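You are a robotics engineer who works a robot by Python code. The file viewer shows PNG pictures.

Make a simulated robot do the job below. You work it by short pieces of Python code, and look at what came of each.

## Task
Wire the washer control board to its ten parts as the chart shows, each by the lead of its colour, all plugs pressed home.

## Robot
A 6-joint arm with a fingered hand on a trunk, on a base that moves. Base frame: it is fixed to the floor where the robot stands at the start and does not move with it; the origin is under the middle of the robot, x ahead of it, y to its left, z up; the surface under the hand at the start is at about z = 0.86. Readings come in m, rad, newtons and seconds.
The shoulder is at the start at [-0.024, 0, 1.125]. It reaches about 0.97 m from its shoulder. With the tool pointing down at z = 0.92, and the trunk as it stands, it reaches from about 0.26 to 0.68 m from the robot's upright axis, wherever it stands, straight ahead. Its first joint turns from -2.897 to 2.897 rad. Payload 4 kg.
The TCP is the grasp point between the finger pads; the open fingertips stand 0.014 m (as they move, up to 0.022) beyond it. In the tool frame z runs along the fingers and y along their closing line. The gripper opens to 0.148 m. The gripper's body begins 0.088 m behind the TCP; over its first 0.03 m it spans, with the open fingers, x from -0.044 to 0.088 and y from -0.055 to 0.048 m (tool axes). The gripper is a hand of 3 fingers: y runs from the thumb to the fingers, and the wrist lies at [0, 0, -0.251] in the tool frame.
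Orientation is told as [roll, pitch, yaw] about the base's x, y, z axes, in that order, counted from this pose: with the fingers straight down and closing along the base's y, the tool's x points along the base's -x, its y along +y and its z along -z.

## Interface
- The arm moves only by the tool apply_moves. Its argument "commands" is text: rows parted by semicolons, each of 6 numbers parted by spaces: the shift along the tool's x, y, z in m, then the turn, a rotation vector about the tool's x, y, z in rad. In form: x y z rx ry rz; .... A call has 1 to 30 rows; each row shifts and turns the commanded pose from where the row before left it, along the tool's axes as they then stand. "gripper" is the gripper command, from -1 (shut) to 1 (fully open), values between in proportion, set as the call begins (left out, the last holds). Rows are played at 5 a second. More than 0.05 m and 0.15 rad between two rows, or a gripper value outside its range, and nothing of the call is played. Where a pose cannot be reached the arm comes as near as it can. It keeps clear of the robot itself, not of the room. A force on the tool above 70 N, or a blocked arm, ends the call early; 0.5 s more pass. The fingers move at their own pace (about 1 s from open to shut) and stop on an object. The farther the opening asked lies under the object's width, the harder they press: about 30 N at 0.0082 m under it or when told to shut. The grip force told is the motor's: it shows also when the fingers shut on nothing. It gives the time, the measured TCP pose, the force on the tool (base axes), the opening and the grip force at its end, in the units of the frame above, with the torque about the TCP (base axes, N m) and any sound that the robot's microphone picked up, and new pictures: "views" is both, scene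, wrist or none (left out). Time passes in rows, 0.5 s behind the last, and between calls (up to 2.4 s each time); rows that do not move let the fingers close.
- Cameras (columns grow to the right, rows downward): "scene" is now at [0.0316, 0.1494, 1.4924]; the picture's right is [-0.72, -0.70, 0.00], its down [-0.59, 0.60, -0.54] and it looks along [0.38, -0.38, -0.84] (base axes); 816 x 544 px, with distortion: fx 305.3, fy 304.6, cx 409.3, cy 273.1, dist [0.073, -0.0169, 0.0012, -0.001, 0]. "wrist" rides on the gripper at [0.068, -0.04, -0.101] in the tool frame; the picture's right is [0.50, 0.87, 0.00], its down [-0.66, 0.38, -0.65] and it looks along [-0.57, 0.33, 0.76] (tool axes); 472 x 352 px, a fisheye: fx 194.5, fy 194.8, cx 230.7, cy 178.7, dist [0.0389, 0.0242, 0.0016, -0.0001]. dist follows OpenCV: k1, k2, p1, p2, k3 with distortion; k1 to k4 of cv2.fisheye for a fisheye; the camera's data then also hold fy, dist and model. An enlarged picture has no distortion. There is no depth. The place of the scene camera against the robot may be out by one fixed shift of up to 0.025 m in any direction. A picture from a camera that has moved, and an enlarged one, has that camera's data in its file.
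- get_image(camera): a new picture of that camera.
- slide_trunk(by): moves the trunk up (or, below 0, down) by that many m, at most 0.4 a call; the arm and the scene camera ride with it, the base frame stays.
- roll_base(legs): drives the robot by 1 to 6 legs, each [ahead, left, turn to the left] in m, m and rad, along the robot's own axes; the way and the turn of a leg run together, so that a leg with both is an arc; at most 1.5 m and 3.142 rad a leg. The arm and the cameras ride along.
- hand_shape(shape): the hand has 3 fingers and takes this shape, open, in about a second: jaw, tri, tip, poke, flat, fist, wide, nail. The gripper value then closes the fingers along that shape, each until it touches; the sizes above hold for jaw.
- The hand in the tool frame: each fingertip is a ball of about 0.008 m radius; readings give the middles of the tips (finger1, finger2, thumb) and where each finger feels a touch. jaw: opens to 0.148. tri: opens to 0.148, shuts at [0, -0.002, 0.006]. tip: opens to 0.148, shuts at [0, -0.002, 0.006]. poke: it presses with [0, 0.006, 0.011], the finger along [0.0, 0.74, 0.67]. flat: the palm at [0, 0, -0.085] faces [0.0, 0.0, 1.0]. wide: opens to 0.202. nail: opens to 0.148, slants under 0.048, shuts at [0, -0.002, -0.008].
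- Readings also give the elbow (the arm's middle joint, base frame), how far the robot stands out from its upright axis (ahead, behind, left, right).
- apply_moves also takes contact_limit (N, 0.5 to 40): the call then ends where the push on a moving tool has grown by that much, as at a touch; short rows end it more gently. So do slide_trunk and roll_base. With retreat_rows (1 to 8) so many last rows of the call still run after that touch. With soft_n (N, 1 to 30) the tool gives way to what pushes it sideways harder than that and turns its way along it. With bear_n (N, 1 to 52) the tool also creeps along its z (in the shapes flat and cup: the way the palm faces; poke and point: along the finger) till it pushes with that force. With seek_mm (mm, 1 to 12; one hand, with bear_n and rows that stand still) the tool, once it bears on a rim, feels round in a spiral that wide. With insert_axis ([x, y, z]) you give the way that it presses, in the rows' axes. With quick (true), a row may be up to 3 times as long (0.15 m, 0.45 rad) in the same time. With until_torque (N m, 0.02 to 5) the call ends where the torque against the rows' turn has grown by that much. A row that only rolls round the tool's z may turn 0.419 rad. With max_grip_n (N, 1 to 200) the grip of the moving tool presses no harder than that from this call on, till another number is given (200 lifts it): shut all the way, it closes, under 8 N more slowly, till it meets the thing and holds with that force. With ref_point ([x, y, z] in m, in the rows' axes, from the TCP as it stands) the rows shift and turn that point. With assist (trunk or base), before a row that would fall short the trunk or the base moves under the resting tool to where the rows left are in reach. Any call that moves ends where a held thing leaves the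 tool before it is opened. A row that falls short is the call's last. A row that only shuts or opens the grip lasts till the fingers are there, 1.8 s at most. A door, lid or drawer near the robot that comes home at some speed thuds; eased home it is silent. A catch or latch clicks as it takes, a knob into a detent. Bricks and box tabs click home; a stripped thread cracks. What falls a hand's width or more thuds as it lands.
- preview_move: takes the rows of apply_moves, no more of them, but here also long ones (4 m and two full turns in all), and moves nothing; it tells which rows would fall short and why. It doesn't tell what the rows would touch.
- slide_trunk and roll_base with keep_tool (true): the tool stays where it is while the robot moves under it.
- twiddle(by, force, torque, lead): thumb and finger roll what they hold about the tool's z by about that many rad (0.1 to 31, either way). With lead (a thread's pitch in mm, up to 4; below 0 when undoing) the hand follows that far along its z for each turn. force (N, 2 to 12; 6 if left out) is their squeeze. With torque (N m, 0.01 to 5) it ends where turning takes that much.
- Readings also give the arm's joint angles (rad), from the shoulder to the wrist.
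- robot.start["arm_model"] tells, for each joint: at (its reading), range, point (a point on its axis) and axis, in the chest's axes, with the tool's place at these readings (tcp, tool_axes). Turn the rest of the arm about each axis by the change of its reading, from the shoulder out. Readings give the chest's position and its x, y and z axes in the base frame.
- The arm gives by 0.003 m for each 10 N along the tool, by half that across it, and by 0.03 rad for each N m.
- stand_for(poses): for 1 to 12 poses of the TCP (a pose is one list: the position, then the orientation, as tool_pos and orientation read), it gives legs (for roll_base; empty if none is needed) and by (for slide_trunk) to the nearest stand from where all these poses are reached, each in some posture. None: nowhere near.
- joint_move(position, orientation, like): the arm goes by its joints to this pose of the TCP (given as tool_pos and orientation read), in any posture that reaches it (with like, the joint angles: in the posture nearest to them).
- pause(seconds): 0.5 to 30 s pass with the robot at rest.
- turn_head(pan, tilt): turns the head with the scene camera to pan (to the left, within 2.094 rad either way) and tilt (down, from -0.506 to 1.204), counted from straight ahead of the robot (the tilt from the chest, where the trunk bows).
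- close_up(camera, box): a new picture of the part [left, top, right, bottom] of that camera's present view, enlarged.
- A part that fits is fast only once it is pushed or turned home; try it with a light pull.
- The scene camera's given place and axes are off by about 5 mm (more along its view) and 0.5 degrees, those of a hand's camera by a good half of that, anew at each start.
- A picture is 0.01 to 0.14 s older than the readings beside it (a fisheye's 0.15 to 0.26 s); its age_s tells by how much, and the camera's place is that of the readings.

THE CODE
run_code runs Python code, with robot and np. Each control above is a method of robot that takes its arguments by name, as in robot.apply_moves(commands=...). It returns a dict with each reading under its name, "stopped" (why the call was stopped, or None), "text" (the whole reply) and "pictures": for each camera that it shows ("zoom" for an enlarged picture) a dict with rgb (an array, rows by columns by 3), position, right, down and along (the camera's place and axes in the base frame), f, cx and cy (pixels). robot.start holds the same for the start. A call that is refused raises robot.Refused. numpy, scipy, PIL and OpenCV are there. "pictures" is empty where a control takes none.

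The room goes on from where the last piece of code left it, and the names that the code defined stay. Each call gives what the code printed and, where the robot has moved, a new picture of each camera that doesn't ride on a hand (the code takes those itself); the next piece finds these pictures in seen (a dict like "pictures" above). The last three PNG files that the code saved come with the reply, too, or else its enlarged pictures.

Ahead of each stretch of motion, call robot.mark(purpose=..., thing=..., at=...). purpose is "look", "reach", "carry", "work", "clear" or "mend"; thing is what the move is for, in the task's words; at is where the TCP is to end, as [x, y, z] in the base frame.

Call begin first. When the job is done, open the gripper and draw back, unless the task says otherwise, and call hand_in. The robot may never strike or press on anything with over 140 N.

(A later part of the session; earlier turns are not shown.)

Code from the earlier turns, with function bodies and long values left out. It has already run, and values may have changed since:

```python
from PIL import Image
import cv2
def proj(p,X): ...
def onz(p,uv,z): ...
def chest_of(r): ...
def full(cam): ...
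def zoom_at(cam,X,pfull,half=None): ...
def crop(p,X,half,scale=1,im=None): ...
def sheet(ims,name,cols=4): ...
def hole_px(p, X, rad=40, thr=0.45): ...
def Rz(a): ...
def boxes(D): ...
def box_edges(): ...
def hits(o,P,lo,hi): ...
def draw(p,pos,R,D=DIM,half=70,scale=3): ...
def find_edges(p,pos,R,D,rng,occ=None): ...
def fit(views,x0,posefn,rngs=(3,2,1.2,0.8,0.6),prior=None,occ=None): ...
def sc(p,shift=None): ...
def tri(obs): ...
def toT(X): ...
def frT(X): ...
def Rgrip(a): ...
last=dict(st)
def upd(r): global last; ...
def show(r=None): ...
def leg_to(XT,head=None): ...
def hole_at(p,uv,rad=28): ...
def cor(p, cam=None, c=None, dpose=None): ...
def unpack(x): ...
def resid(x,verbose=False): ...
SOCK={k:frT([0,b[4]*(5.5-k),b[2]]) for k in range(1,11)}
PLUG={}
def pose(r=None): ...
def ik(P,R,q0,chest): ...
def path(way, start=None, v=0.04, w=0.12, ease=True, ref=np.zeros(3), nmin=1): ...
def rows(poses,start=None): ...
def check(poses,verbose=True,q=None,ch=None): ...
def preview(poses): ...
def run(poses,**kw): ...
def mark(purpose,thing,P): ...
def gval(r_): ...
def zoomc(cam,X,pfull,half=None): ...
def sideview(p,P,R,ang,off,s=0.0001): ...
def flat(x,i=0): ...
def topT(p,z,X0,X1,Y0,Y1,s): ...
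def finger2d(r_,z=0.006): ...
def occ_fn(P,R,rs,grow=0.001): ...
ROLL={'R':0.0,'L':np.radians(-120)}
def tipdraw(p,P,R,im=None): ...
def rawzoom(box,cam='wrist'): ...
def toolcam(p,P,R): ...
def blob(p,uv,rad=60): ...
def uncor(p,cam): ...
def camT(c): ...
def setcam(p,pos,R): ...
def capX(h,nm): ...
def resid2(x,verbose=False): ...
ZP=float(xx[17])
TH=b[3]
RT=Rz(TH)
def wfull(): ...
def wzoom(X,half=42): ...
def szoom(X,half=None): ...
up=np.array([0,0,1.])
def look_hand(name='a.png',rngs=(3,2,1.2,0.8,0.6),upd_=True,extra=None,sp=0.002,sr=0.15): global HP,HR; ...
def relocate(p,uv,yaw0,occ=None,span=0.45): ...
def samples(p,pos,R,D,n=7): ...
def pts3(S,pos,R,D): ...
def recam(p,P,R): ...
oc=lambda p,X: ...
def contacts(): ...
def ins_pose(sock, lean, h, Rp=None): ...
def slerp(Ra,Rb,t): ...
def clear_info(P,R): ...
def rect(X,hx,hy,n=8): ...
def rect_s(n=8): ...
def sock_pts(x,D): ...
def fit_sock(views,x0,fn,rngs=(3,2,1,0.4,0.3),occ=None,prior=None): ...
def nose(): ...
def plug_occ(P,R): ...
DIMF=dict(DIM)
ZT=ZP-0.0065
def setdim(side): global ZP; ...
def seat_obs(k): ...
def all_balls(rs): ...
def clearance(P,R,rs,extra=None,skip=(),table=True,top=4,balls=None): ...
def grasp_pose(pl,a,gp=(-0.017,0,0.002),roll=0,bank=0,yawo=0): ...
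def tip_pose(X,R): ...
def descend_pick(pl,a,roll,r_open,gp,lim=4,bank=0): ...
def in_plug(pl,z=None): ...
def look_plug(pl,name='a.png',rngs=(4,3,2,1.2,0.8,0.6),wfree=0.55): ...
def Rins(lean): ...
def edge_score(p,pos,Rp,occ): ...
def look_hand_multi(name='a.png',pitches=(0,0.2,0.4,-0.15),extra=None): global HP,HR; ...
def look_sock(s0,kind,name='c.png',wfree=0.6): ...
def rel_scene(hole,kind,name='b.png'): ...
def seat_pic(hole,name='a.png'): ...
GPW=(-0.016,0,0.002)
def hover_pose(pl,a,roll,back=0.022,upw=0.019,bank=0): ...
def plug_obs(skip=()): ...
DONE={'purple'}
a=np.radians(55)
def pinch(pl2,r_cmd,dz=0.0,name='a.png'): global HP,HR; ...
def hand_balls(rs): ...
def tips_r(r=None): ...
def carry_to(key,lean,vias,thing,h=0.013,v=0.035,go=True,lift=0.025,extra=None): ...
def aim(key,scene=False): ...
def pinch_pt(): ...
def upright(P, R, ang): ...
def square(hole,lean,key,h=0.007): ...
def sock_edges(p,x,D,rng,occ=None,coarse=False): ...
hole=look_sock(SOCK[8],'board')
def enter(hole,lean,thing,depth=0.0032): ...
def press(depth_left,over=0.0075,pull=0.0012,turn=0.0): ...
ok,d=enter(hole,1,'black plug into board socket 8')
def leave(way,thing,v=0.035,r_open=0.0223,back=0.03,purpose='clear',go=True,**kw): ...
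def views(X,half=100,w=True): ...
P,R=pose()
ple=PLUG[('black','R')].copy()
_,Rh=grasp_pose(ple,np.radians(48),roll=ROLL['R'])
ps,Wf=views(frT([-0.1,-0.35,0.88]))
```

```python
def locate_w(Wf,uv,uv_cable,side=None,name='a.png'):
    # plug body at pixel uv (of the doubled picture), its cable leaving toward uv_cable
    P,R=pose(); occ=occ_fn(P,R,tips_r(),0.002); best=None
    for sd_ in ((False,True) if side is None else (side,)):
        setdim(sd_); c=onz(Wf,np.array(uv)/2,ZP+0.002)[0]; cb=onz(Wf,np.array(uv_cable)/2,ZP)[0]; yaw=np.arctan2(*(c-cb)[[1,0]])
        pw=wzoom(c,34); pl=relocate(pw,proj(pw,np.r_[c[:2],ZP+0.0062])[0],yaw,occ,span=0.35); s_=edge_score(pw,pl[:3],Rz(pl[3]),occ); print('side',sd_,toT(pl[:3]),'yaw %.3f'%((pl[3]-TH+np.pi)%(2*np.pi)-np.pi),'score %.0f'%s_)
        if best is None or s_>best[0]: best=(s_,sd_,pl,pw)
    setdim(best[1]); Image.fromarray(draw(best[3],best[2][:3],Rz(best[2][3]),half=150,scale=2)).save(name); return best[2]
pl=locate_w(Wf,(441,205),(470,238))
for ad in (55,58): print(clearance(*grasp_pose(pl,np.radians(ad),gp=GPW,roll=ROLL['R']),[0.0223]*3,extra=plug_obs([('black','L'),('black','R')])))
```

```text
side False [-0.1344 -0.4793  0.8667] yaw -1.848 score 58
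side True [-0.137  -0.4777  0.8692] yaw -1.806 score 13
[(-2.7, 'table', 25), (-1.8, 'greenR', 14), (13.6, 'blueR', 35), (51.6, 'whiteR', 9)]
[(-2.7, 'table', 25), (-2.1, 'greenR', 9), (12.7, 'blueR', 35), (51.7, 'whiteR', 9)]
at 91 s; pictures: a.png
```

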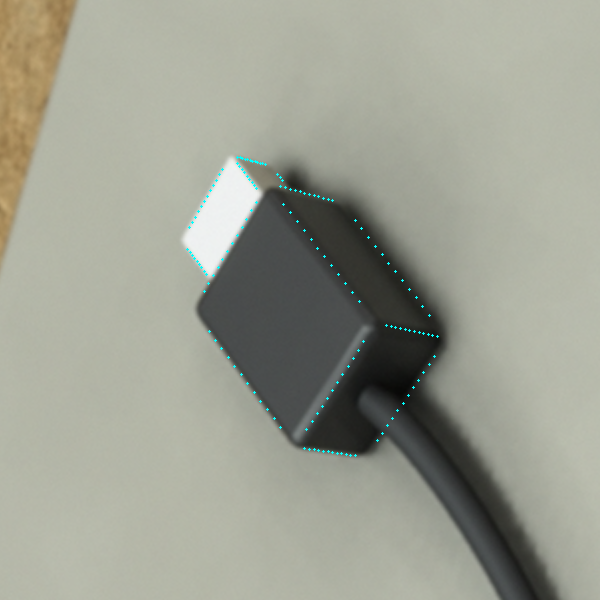

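```python
for k in (('green','R'),('white','R'),('blue','R')):
    q=PLUG[k].copy(); q[2]=ZP; PLUG[k]=look_plug(q,None,rngs=(6,5,4,3,2,1.2,0.8),wfree=0)
GPW=(-0.018,0,0.002)
def pick_clear(pl,a,roll,skip,bank=0,r_open=0.0223):
    P,R=grasp_pose(pl,a,gp=GPW,roll=roll,bank=bank); P=P+up*0.0015; B=all_balls([r_open]*3); C=P+B[:,:3]@R.T; out=clearance(P,R,None,balls=B,table=False,top=2)
    for k,v in PLUG.items():
        if k in skip or k[0] in DONE: continue
        L_=(C-v[:3])@Rz(v[3]); d=1
        for lo,hi in boxes(DIMF): q=np.maximum(lo-L_,L_-hi); d=min(d,(np.linalg.norm(np.maximum(q,0),axis=1)+np.minimum(q.max(1),0)-B[:,3]).min())
        out.append((round(d*1000,1),k[0]+k[1],0))
    return sorted(out)[:3]
print(pick_clear(pl,a,ROLL['R'],[('black','L'),('black','R')]))
```

```text
plug moved by [-0.002   0.0001  0.    ] 0.102 fit 0.176 free dz 0.0023 0.191 | T [-0.1748 -0.418   0.8667] yaw -1.374
plug moved by [-0.0034 -0.0074  0.    ] -0.02 fit 0.149 free dz -0.0002 0.108 | T [-0.2312 -0.4529  0.8667] yaw -1.580
plug moved by [ 0.001  -0.0017  0.    ] 0.266 fit 0.225 free dz -0.0045 0.152 | T [-0.0397 -0.4379  0.8667] yaw -1.202
[(np.float64(0.6), 'greenR', 0), (np.float64(11.5), 'blueR', 0), (np.float64(56.1), 'whiteR', 0)]
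at 91 s; pictures: 370_zoom.png, 371_zoom.png, 372_zoom.png
```

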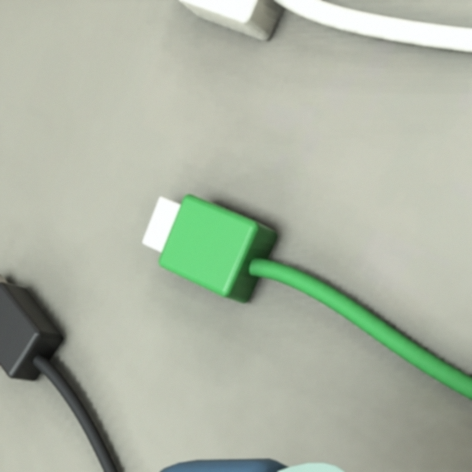

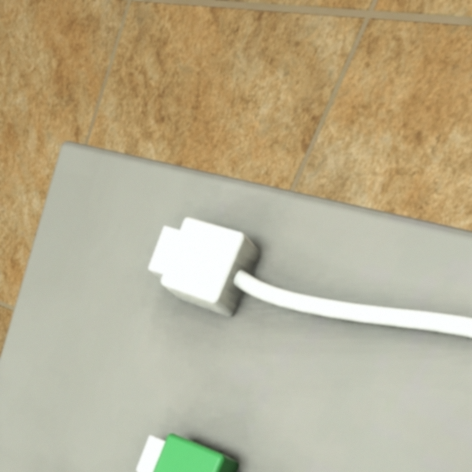

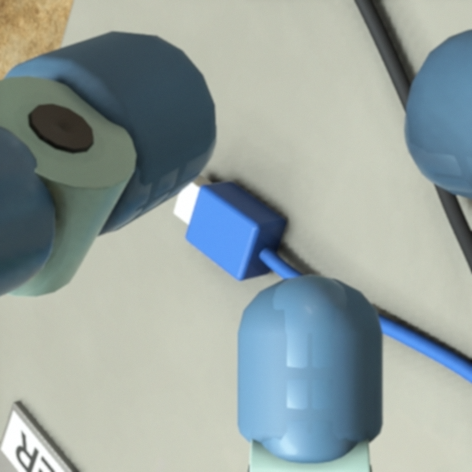

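```python
PLUG[('green','R')]=locate_w(Wf,(526,175),(565,190),False,None or 'c.png')
PLUG[('white','R')]=locate_w(Wf,(529,82),(565,97),False,'c.png')
PLUG[('blue','R')]=locate_w(Wf,(430,335),(455,355),False,'c.png')
print(pick_clear(pl,a,ROLL['R'],[('black','L'),('black','R')]))
def descend_pick(pl,a,roll,r_open,gp,lim=4,bank=0,preload=0.002):
    Pg,Rg=grasp_pose(pl,a,gp=gp,roll=roll,bank=bank); n=Rz(pl[3])[:,0]
    pp=path([(Pg-n*0.005+up*0.013,Rg),(Pg+up*0.006,Rg)],v=0.007,ease=False)+[(Pg+up*d,Rg) for d in (0.004,0.0025,0.001,-0.0005,-0.002,-0.0035)]
    pp.append((pp[-1][0]-up*preload,Rg))
    r=run(pp,contact_limit=lim,retreat_rows=1,gripper=gval(r_open)); P,R=pose(); print('off target',(P-Pg)@RT,'tips z',[round((P+R@t)[2]-ZT,4) for t in np.array(r['fingertips'])])
    return Pg,Rg
mark('reach','black lead, free plug',grasp_pose(pl,a,gp=GPW)[0])
Ph,Rh=hover_pose(pl,a,ROLL['R']); r=run(path([(Ph+up*0.02-Rz(pl[3])[:,0]*0.02,Rh),(Ph,Rh)],v=0.025))
pl=look_plug(pl,'b.png')
```

```text
side False [-0.1765 -0.4252  0.8667] yaw -1.531 score 64
side False [-0.2311 -0.4528  0.8667] yaw -1.579 score 50
side False [-0.0423 -0.4442  0.8667] yaw -1.458 score 26
[(np.float64(1.8), 'greenR', 0), (np.float64(12.6), 'blueR', 0), (np.float64(56.0), 'whiteR', 0)]
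t 92.7 stop None T [-0.1224 -0.4401  0.8991] F [-0.4, -0.4, -1.1] M [0.01, 0.02, -0.01] gap 0.028 gf 0.0
    {'fingertips': [[0.019, 0.0109, 0.0055], [-0.0188, 0.0106, 0.0066], [-0.0001, -0.0222, 0.0061]], 'joint angles': [0.328, 0.665, 0.0, 2.056, -1.393, 0.939, -0.363], "joints allow a turn about the tool's z of": [3.316, -2.618]}
plug moved by [-0.0024  0.0033 -0.0003] -0.003 fit 0.062 free dz -0.0005 0.061 | T [-0.1367 -0.4759  0.8664] yaw -1.851
at 93 s; pictures: scene, c.png, b.png
```

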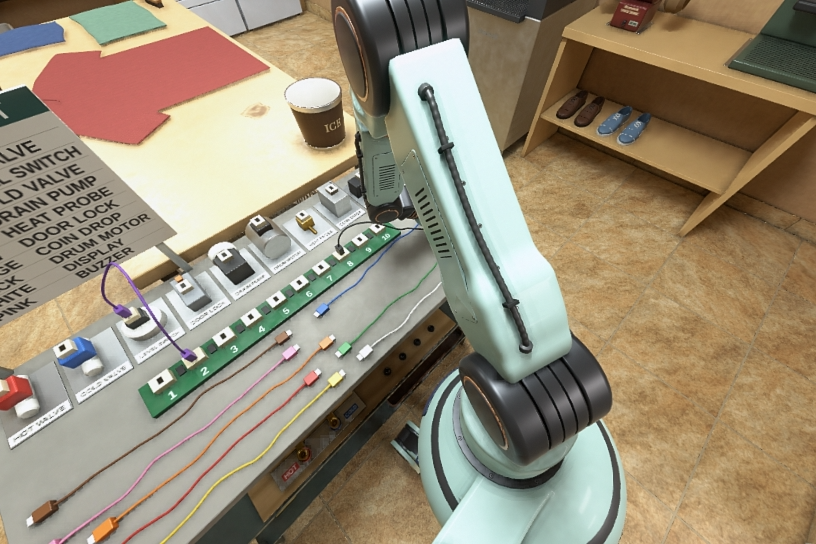

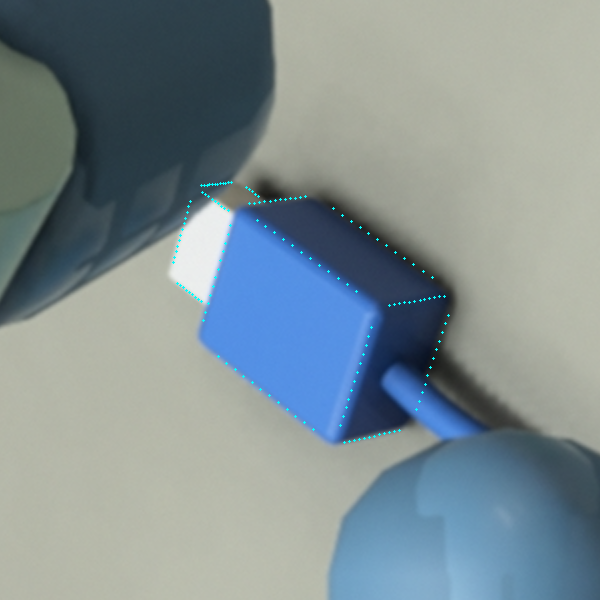

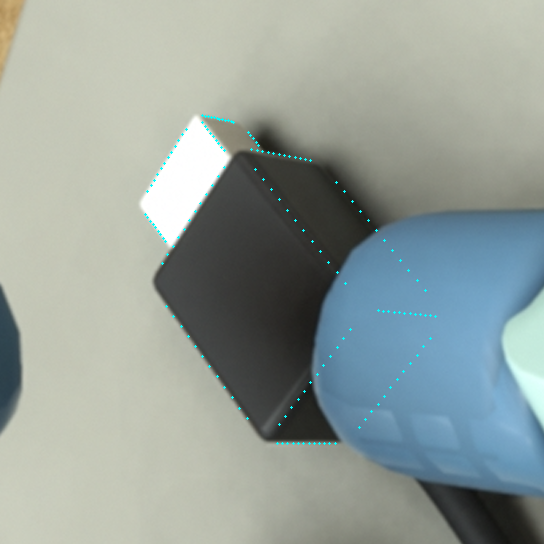

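```python
Pg,Rg=descend_pick(pl,a,ROLL['R'],0.0223,GPW)
pl2=look_plug(pl,'b.png',rngs=(3,2,1.2,0.8,0.6)); in_plug(pl2)
def side_tips(pl2):
    P,R=pose(); t=np.array(last['fingertips']); L_=(P+t@R.T-pl2[:3])@Rz(pl2[3]); return L_[np.argsort(L_[:,2])[:2]]
m=side_tips(pl2).mean(0); print(m)
if abs(m[1])<0.0022 and -0.0205<m[0]<-0.0145 and m[2]<0.0035: pinch(pl2,0.0155,-0.0003)
```

```text
t 95.9 stop None T [-0.1322 -0.4587  0.8804] F [0.3, -2.0, 6.5] M [-0.02, -0.02, 0.01] gap 0.0285 gf 0.1
    {'fingertips': [[0.0193, 0.0106, 0.0058], [-0.0189, 0.0102, 0.0064], [-0.0001, -0.0222, 0.0061]], 'touch': [[0.0217, 0.0165, 0.0112], [-0.0224, 0.0171, 0.0113], None], 'joint angles': [0.374, 0.716, 0.0, 2.042, -1.45, 0.918, -0.326], "joints allow a turn about the tool's z of": [3.316, -2.618], 'a touch in row 10; it went on from row 11': ''}
off target [-0.0001  0.0009  0.0018] tips z [np.float64(0.0082), np.float64(0.0082), np.float64(0.0349)]
plug moved by [-0.0001  0.001   0.0008] -0.01 fit 0.056 free dz 0.0009 0.046 | T [-0.1368 -0.4749  0.8672] yaw -1.861
   tip [-0.018  -0.0195  0.0012]
   tip [-0.0177  0.0187  0.0012]
   tip [0.0008 0.0001 0.0279]
[-0.0178 -0.0004  0.0012]
t 97.4 stop None T [-0.131  -0.4593  0.8772] F [0.5, 0.2, -0.7] M [0.0, 0.0, 0.03] gap 0.0188 gf 12.7
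    {'mean force': [0.15, 0.06, -0.08], 'fingertips': [[0.0153, 0.0031, 0.0032], [-0.0139, 0.0029, 0.0047], [0.0004, -0.0085, 0.0006]], 'touch': [[0.0092, 0.0028, 0.0045], [-0.0086, 0.0024, 0.0043], [-0.0005, -0.0031, 0.0061]], 'joint angles': [0.374, 0.723, 0.0, 2.037, -1.452, 0.915, -0.325], "joints allow a turn about the tool's z of": [3.316, -2.618]}
in hand shift [-0.0014 -0.0004 -0.0002  0.0518 -0.0455  0.0614] fit 0.034 score 15
   lean 37.7 deg
   tip [-0.0151 -0.0151  0.0082] touch [-0.0136 -0.0091  0.0073]
   tip [-0.0124  0.014   0.0059] touch [-0.0127  0.0087  0.0068]
   tip [-0.0094  0.0001  0.0182] touch [-0.0083  0.0006  0.0105]
at 97 s; pictures: scene, b.png, a.png
```

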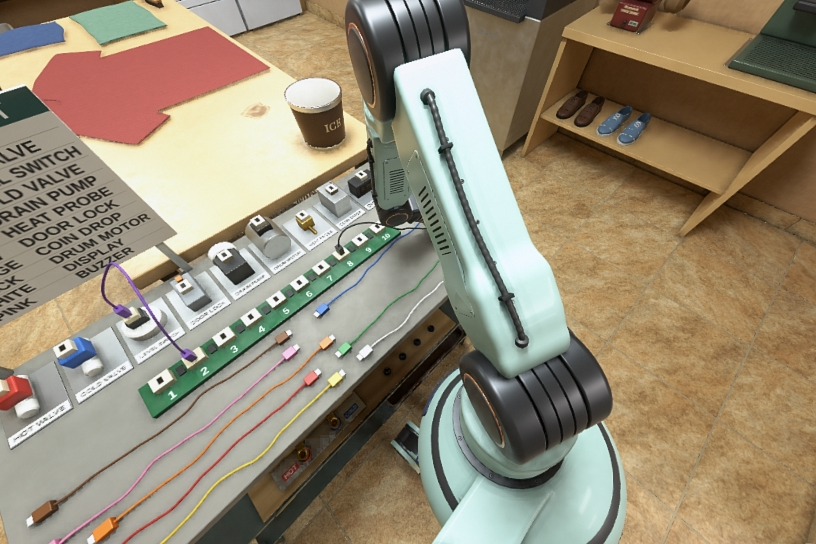

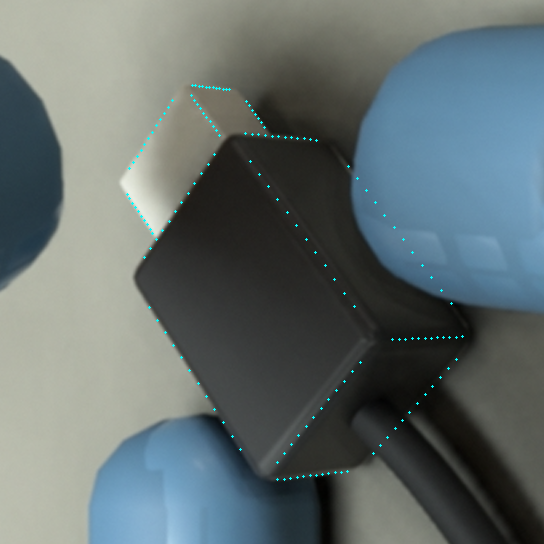

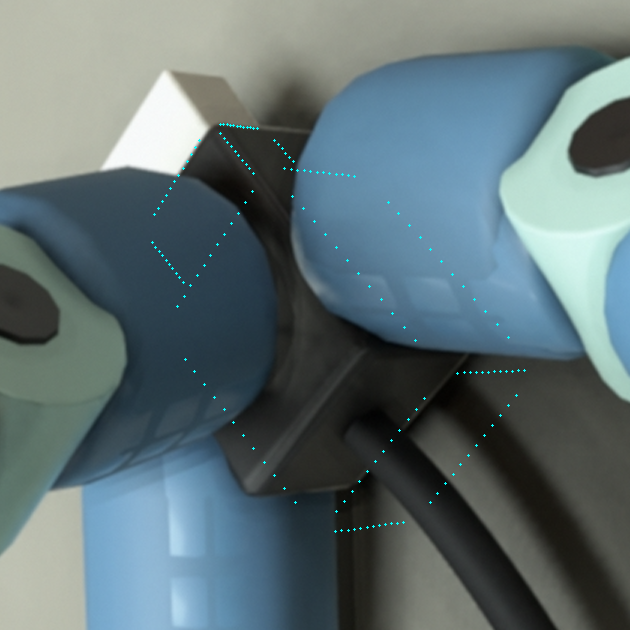

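```python
import inspect
P,R=pose(); print(pl2, toT(pl2[:3]))
Rp=Rz(pl2[3]); HP0=R.T@(pl2[:3]-P+up*0.0015); HR0=R.T@Rp
print(HP0)
HP=HP0+np.array([0,-0.005,0]); HR=HR0.copy()
look_hand_multi('a.png',pitches=(0,0.12,-0.12,0.25)); print(HP)
views(P+R@HP) if False else None
Image.fromarray(szoom(P+R@HP,40)['rgb']).save('b.png')
```

```text
[ 0.3162 -0.7083  0.8672 -2.1283] [-0.1368 -0.4749  0.8672]
[ 0.0013 -0.0026  0.0185]
in hand shift [-0.0008  0.0007 -0.002   0.0176 -0.0205 -0.0313] fit 0.056 score 34
   lean 36.3 deg
   tip [-0.0172 -0.0149  0.0024] touch [-0.0162 -0.0088  0.0017]
   tip [-0.0171  0.0143  0.0011] touch [-0.0169  0.009   0.0018]
   tip [-0.0131  0.0004  0.013 ] touch [-0.0119  0.0012  0.0053]
[ 0.0011 -0.0058  0.0188]
at 97 s; pictures: a.png, b.png
```

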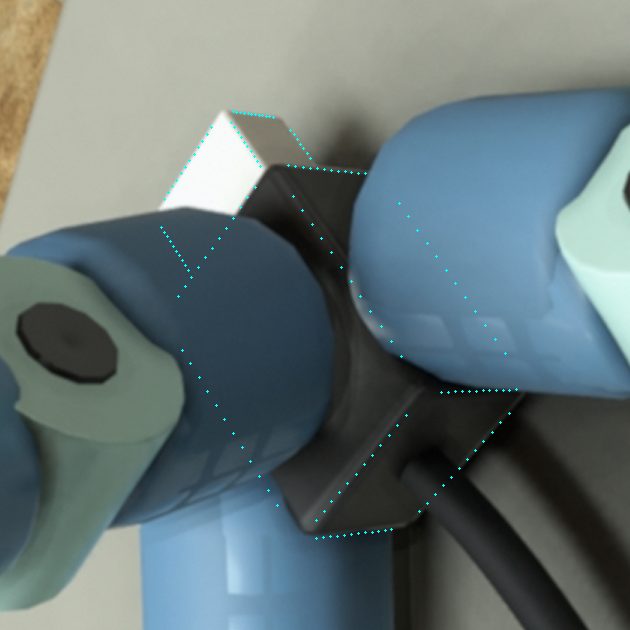

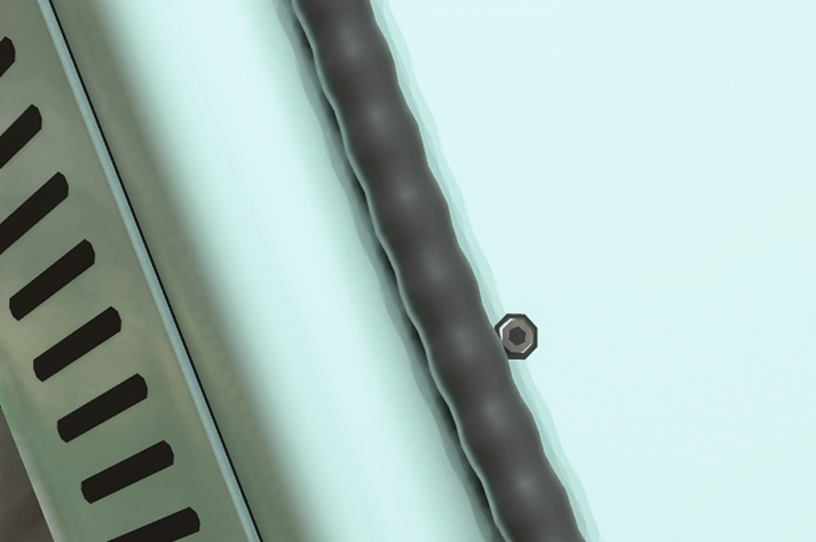

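```python
def pinch(pl2,r_cmd,dz=0.0,name='a.png'):
    global HP,HR
    P,R=pose(); Rp=Rz(pl2[3]); t=np.array(last['fingertips']); z=(P+t@R.T)[:,2]; side=np.argsort(z)[:2]
    off=(Rp.T@(P+R@t[side].mean(0)-pl2[:3]))[1]; d=-Rp[:,1]*off*0.6+up*dz
    r=run([(P+d,R),(P+d,R),(P+d,R)],gripper=gval(r_cmd)); P2,R2=pose()
    t2=np.array(last['fingertips']); H0=R.T@(pl2[:3]-P+up*0.0015); HR0=R.T@Rp; sh=t2[side].mean(0)-t[side].mean(0); best=None
    for k in (0.0,0.6):
        HP=H0+sh*k; HR=HR0.copy(); s_=lhm(None,(0,0.12),quiet=True)
        if best is None or s_>best[0]: best=(s_,HP.copy(),HR.copy())
    HP,HR=best[1:]; lhm(name,(0,))
src=inspect.getsource(look_hand_multi).replace("def look_hand_multi(name='a.png',pitches=(0,0.2,0.4,-0.15),extra=None):","def lhm(name='a.png',pitches=(0,0.2,0.4,-0.15),extra=None,quiet=False):").replace("print('in hand shift'","(quiet or print)and quiet or print('in hand shift'").replace("HP,HR=g(x); print('   lean %.1f deg'%np.degrees(np.arccos(HR[2,0]))); contacts()","HP,HR=g(x)\n    if not quiet: print('   lean %.1f deg'%np.degrees(np.arccos(HR[2,0]))); contacts()\n    return sc_")
exec(src)
im=robot.get_image(camera='scene')['pictures']['scene']['rgb']; Image.fromarray(cv2.resize(im,None,fx=1.7,fy=1.7,interpolation=cv2.INTER_CUBIC)).save('c.png')
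print(toT(SOCK['drum']),toT(SOCK[8]))
for lean in (-1,1):
    pp=carry_to('drum',lean,[((-0.09,-0.36,0.99),0.25),((0.03,-0.20,1.04),0.7)],'black lead',go=False)
```

```text
[ 0.1524 -0.0492  0.9642] [-0.     -0.15    0.8867]
n 19 ikerr 0.0000 max dq [0.04 0.11 0.   0.1  0.19 0.06 0.19] end q [ 0.17  0.73  0.    1.22  0.69  1.25 -2.06] min|q6| 0.80
path clear (26.3, 'drum_s', 76) seat [(4.3, 'drum_s', 77), (14.4, 'drum', 70), (72.8, 'heat_s', 61)]
  wrist [ 0.1473 -0.2043  1.207 ] cam [ 0.0817 -0.1505  1.0615] maxX fingers 0.201 low 0.989 tilt 36.3
n 28 ikerr 0.0000 max dq [0.04 0.07 0.   0.12 0.08 0.05 0.12] end q [-0.32  0.85  0.    0.98 -0.63  1.47  2.03] min|q6| 0.92
path clear (7.3, 'chart', 87) seat [(4.3, 'drum_s', 77), (8.5, 'chart', 87), (14.4, 'drum', 70)]
  wrist [0.1575 0.1059 1.207 ] cam [0.2231 0.0521 1.0615] maxX fingers 0.206 low 0.989 tilt 36.3
at 97 s; pictures: c.png
```

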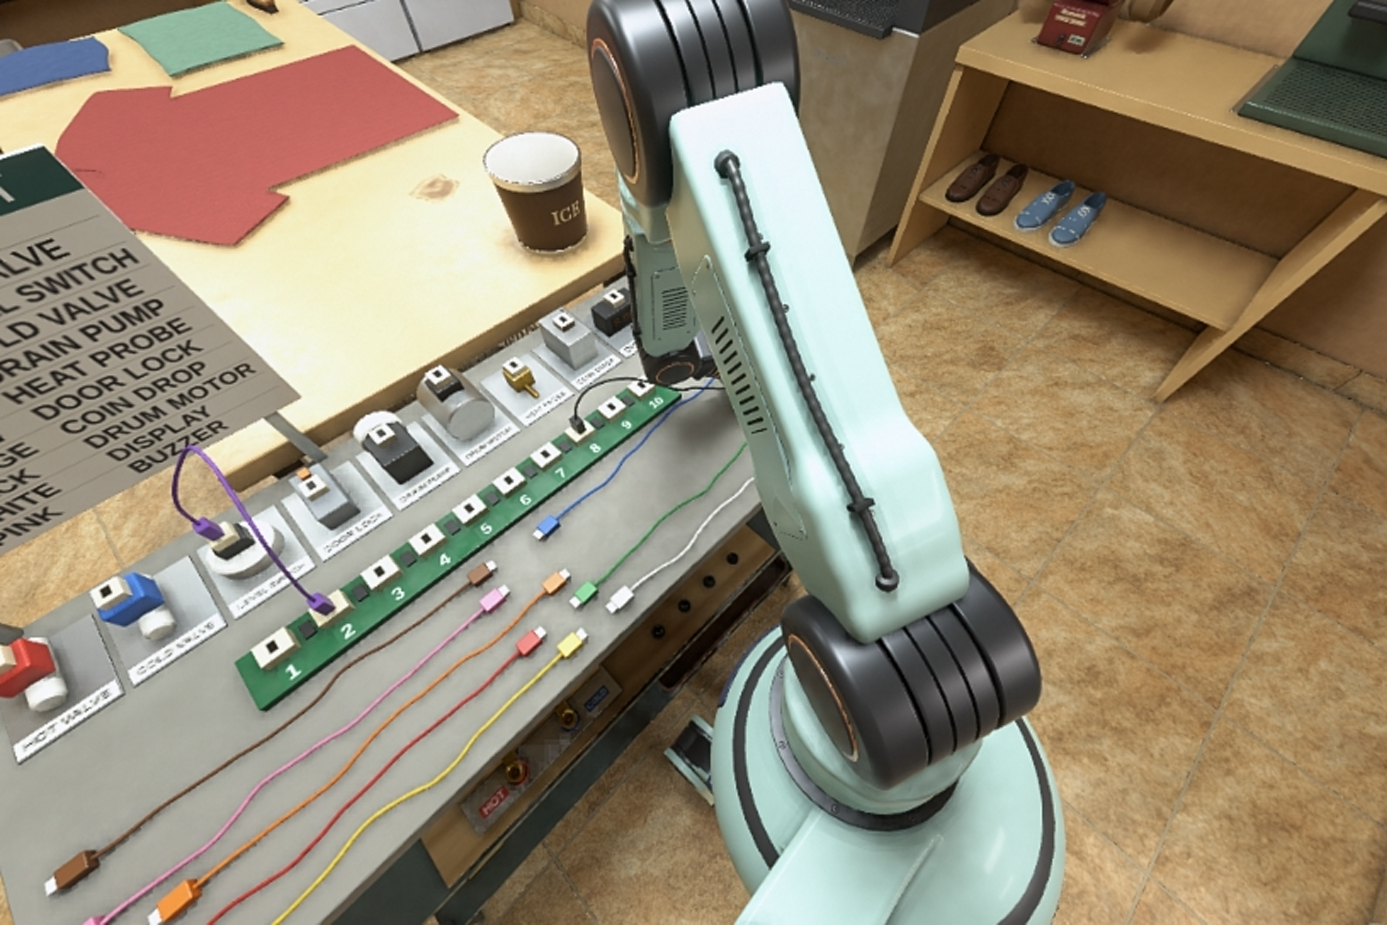

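```python
pp=carry_to('drum',-1,[((-0.075,-0.40,0.98),0.25),((0.07,-0.25,1.04),0.72)],'black lead')
hole=aim('drum'); print(toT(hole))
```

```text
n 20 ikerr 0.0000 max dq [0.05 0.1  0.   0.09 0.21 0.08 0.24] end q [ 0.17  0.73  0.    1.22  0.69  1.25 -2.06] min|q6| 0.78
path clear (26.3, 'drum_s', 76) seat [(4.3, 'drum_s', 77), (14.4, 'drum', 70), (72.8, 'heat_s', 61)]
  wrist [ 0.1473 -0.2043  1.207 ] cam [ 0.0817 -0.1505  1.0615] maxX fingers 0.201 low 0.989 tilt 36.3
t 101.9 stop None T [ 0.1532 -0.056   1.0046] F [0.5, 0.2, 0.0] M [0.0, 0.04, 0.01] gap 0.019 gf 15.7
    {'fingertips': [[0.0136, 0.0039, 0.0036], [-0.0139, 0.0039, 0.0041], [0.0004, -0.0085, 0.0006]], 'touch': [[0.0098, 0.0035, 0.0038], [-0.0092, 0.0038, 0.0035], [-0.0003, -0.0023, 0.0045]], 'joint angles': [0.173, 0.733, 0.0, 1.211, 0.696, 1.244, -2.059], "joints allow a turn about the tool's z of": [5.061, -0.873]}
in hand shift [ 0.0001  0.     -0.0011  0.0009  0.0008  0.0066] fit 0.046 score 32
   lean 36.3 deg
   tip [-0.0176 -0.0133  0.0026] touch [-0.0173 -0.0095  0.0027]
   tip [-0.0182  0.0142  0.0017] touch [-0.0184  0.0095  0.0022]
   tip [-0.0132  0.0003  0.014 ] touch [-0.0137  0.0009  0.0067]
socket shift [-0.0012 -0.0025  0.    ] yaw -0.000 fit 0.050 | free [-0.     -0.0008 -0.0017] 0.010 [8 8 8 8] | nose-hole [0.0011 0.0023 0.0138]
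[ 0.1519 -0.0506  0.9632]
at 102 s; pictures: scene, a.png, c.png
```

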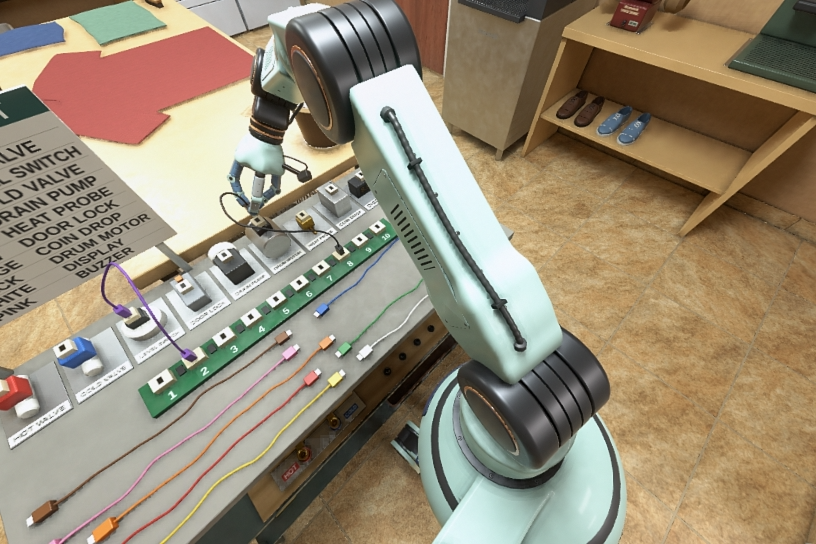

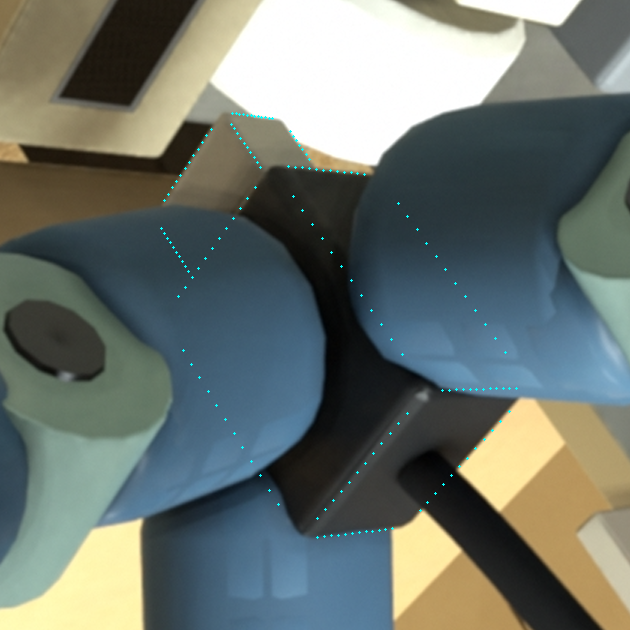

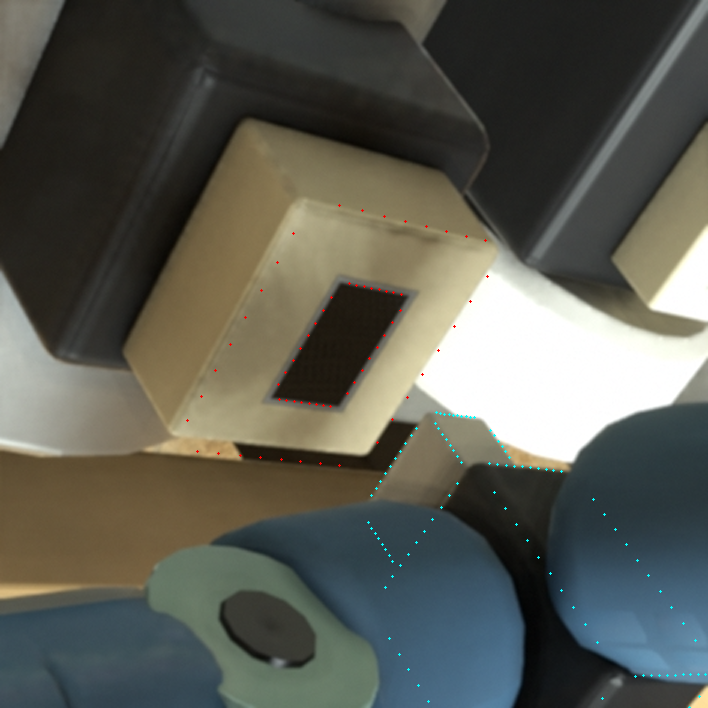

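```python
h2=rel_scene(hole,'part'); print((h2-hole)@RT)
```

```text
scene fits 0.12 0.07 wrist [0.0011 0.0023 0.0138] joint [0.0003 0.0014 0.014 ] scene resid [0.0013 0.0005 0.0015]
[ 0.0009  0.0009 -0.0003]
at 102 s; pictures: b.png
```

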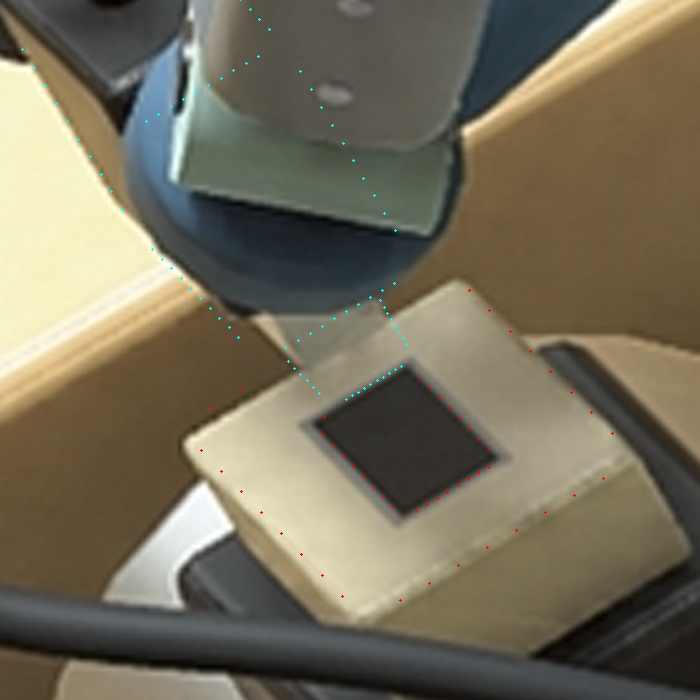

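```python
hole=square(hole,-1,'drum')
ok,d=enter(hole,-1,'black lead'); seat_pic(hole)
```

```text
turn 0.010
t 104.5 stop None T [ 0.1524 -0.059   0.9901] F [-0.5, 0.1, 1.0] M [-0.02, 0.0, -0.01] gap 0.0188 gf 15.3
    {'mean force': [-0.69, -0.1, 1.49], 'fingertips': [[0.0136, 0.0039, 0.0036], [-0.0139, 0.0039, 0.0041], [-0.0003, -0.0079, 0.0018]], 'touch': [[0.0095, 0.0037, 0.0048], [-0.0088, 0.0041, 0.0047], [-0.0003, -0.0029, 0.0057]], 'joint angles': [0.175, 0.757, 0.0, 1.208, 0.689, 1.239, -2.061], "joints allow a turn about the tool's z of": [5.061, -0.873]}
nose-hole [-0.0001 -0.0009 -0.0008] rows 10
at 105 s; pictures: scene, a.png
```

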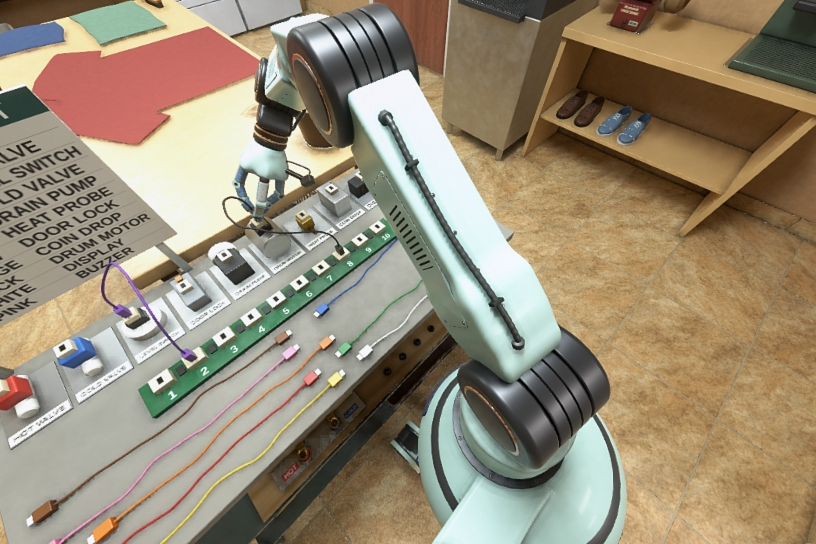

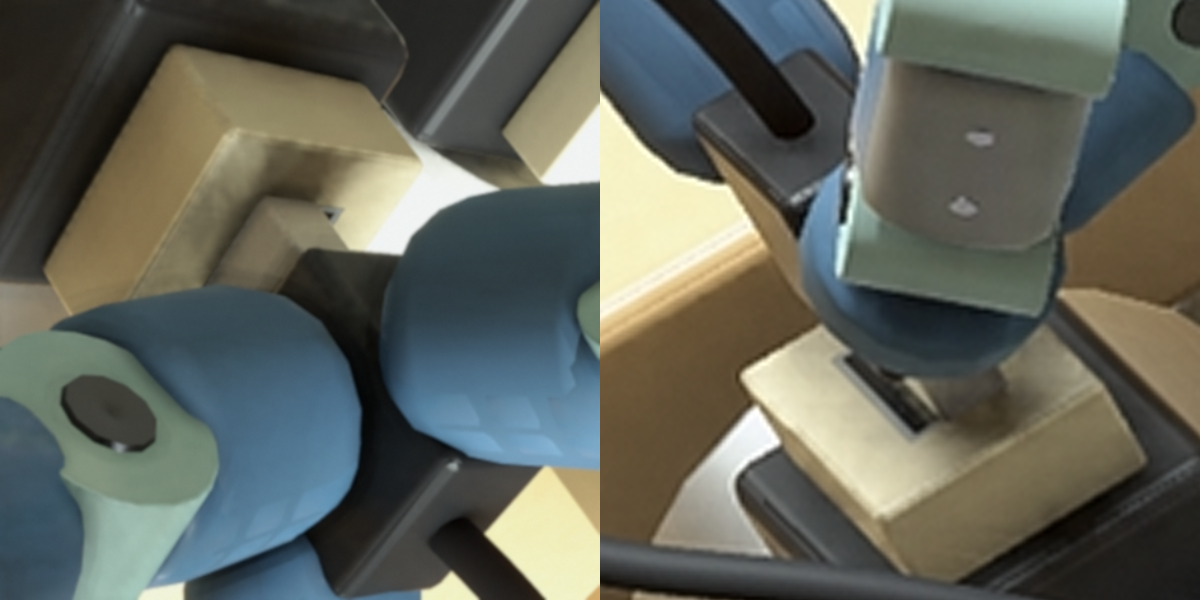

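```python
HPo,HRo=HP.copy(),HR.copy()
lhm('a.png',pitches=(0,0.15,-0.15,-0.3)); print(HP-HPo)
h3=look_sock(hole,'part'); print((h3-hole)@RT)
ps=szoom(hole+up*0.006,22); Image.fromarray(ps['rgb']).save('b.png'); print({k:v for k,v in ps.items() if k!='rgb'},ps['rgb'].shape)
```

```text
in hand shift [-0.0002  0.     -0.0003 -0.0047 -0.0072 -0.0064] fit 0.041 score 27
   lean 36.7 deg
   tip [-0.0173 -0.0133  0.0028] touch [-0.0164 -0.0092  0.0022]
   tip [-0.018   0.0142  0.0021] touch [-0.0174  0.0091  0.0017]
   tip [-0.0123  0.001   0.0131] touch [-0.0121  0.0009  0.0068]
[ 0.0001  0.0003 -0.0001]
socket shift [-0.0057 -0.002   0.    ] yaw 0.001 fit 0.014 | free [-0.005  -0.0011 -0.0009] 0.014 [3 8 0 8] | nose-hole [ 0.0054  0.0013 -0.0005]
[-0.0057 -0.002   0.    ]
{'position': array([ 0.1591, -0.1256,  1.4974]), 'right': array([-0.8682, -0.4962, -0.0086]), 'down': array([-0.4143,  0.7344, -0.5376]), 'along': array([ 0.2731, -0.4632, -0.8431]), 'f': 5024.8, 'cx': 2864.2, 'cy': 1172.9, 'age_s': 0.049, 'cam': 'scene'} (542, 816, 3)
at 105 s; pictures: a.png, c.png, b.png
```

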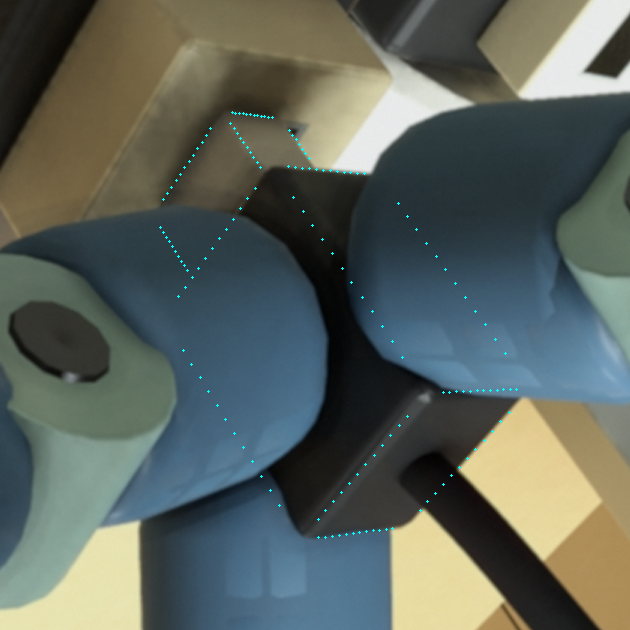

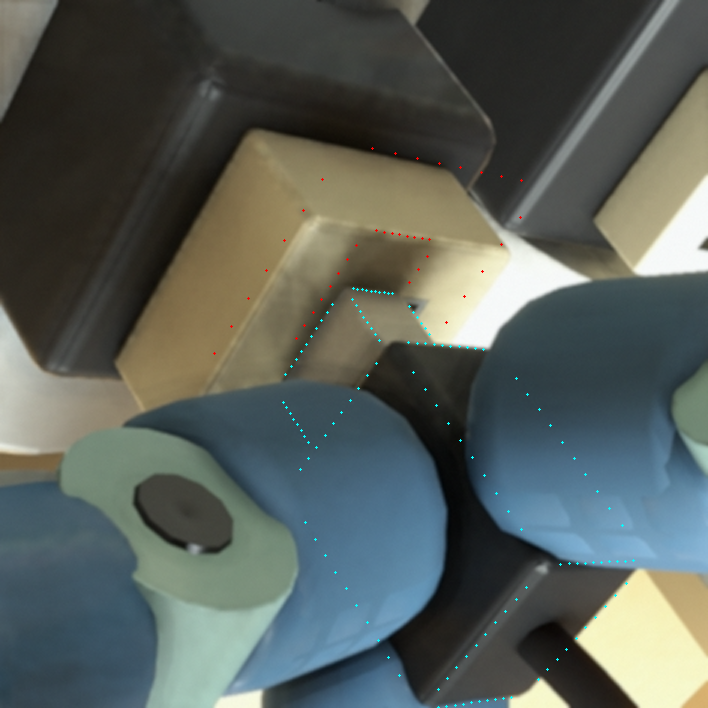

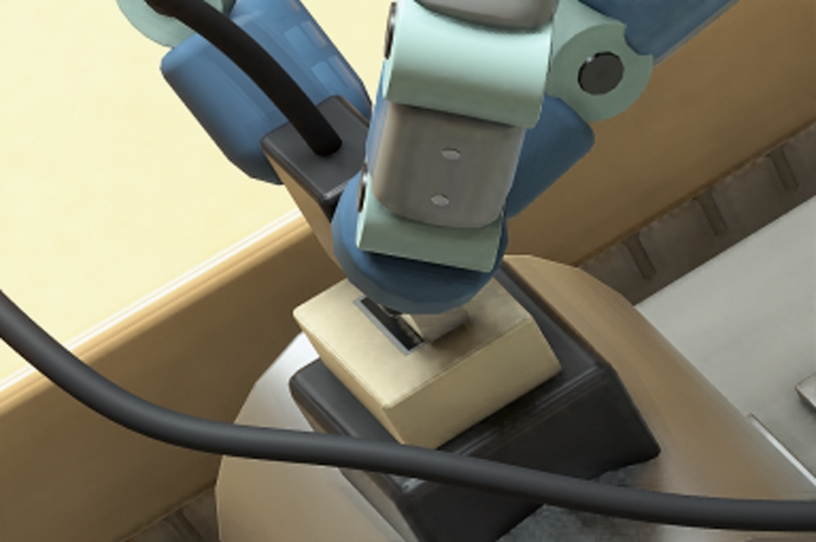

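```python
z=hole[2]
A=onz(ps,np.array([[407,349],[427,343],[467,321]]),z); print((A[1]-A[0])@RT,(A[2]-A[1])@RT)
hole=nose()+RT@np.array([0.0012,0.0018,0.0])
pp=[ins_pose(hole-RT@np.array([0.0009,0.0013,0]),-1,0.0012),ins_pose(hole,-1,0.0012)]+[ins_pose(hole,-1,h) for h in (0.0003,-0.001,-0.002,-0.0032,-0.0032,-0.0032)]
mark('work','black lead',pp[-1][0]); r=run(pp,contact_limit=5); print((nose()-hole)@RT); seat_pic(hole)
```

```text
[-0.001  -0.0026  0.    ] [-0.0004 -0.0062  0.    ]
t 106.6 stop None T [ 0.1528 -0.0565  0.9862] F [-1.5, -0.8, 3.3] M [-0.02, 0.01, 0.02] gap 0.0193 gf 15.9
    {'mean force': [-0.67, -0.75, 3.64], 'fingertips': [[0.0136, 0.0039, 0.0036], [-0.0139, 0.0039, 0.0041], [0.0002, -0.0063, 0.0012]], 'touch': [[0.0082, 0.0044, 0.0046], [-0.0096, 0.0043, 0.0023], [-0.0005, -0.0019, 0.0051]], 'joint angles': [0.173, 0.75, 0.0, 1.234, 0.71, 1.21, -2.084], "joints allow a turn about the tool's z of": [5.061, -0.873]}
[-0.0001  0.0009 -0.0039]
at 107 s; pictures: scene, a.png
```

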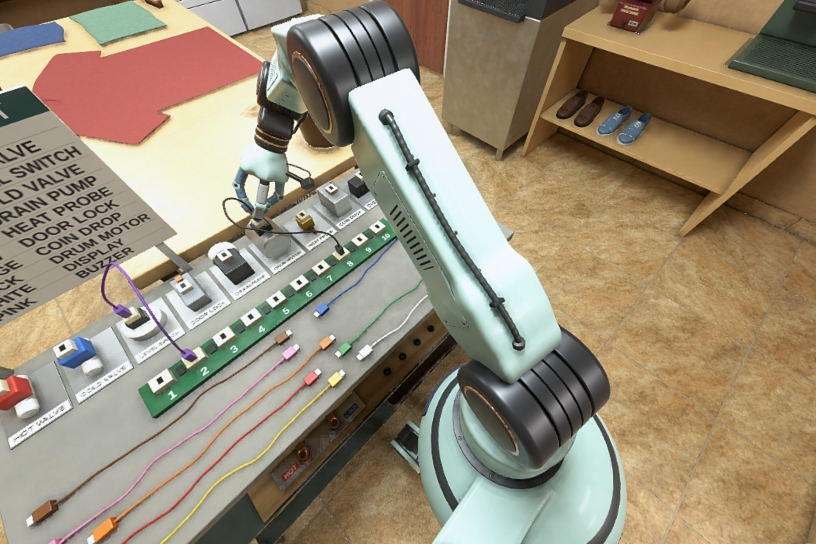

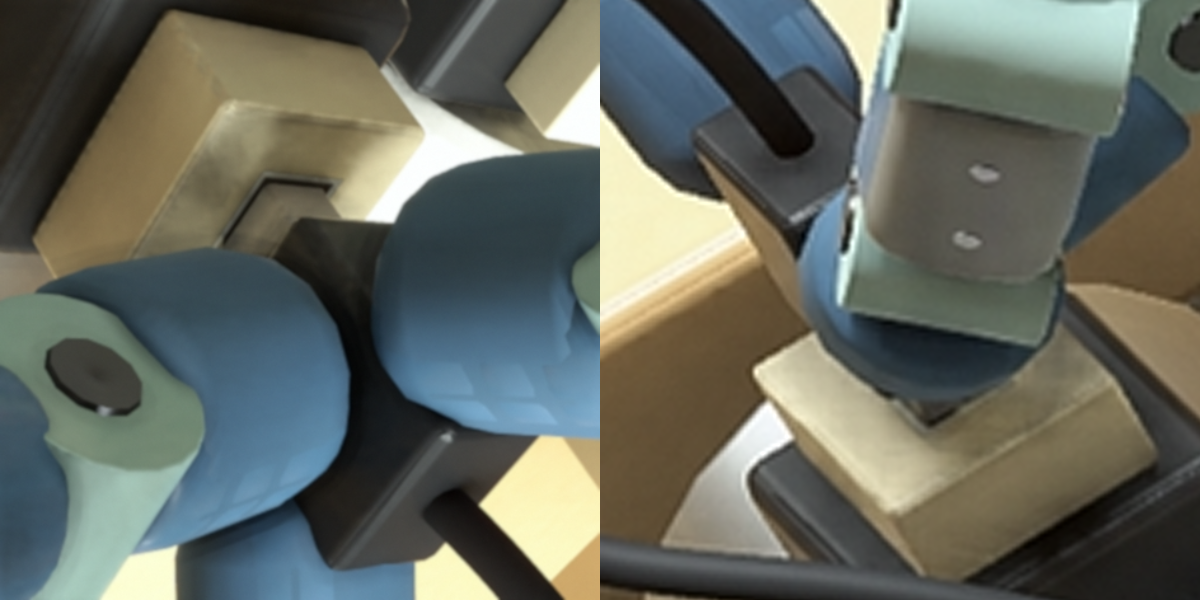

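```python
r=press(0.0062,turn=np.radians(9)); seat_pic(hole)
```

```text
t 108.1 stop stopped in row 5: the held thing left the tool; the commanded pose is now the measured one T [ 0.1523 -0.0554  0.9821] F [0.6, 0.7, -0.1] M [0.06, 0.02, 0.03] gap 0.0184 gf 17.0
    {'fingertips': [[0.0137, 0.0032, 0.0038], [-0.0134, 0.0029, 0.0039], [0.0001, -0.006, 0.0003]], 'touch': [[0.0088, 0.0028, 0.004], [-0.0096, 0.0032, 0.004], [0.0003, 0.0, 0.0033]], 'joint angles': [0.122, 0.716, 0.0, 1.251, 0.564, 1.133, -1.979], "joints allow a turn about the tool's z of": [4.887, -1.047], 'heard': 'snap', 'stopped in row 5': 'the held thing left the tool; the commanded pose is now the measured one'}
sunk [-0.0005  0.0011 -0.0041]
at 108 s; pictures: scene, a.png
```

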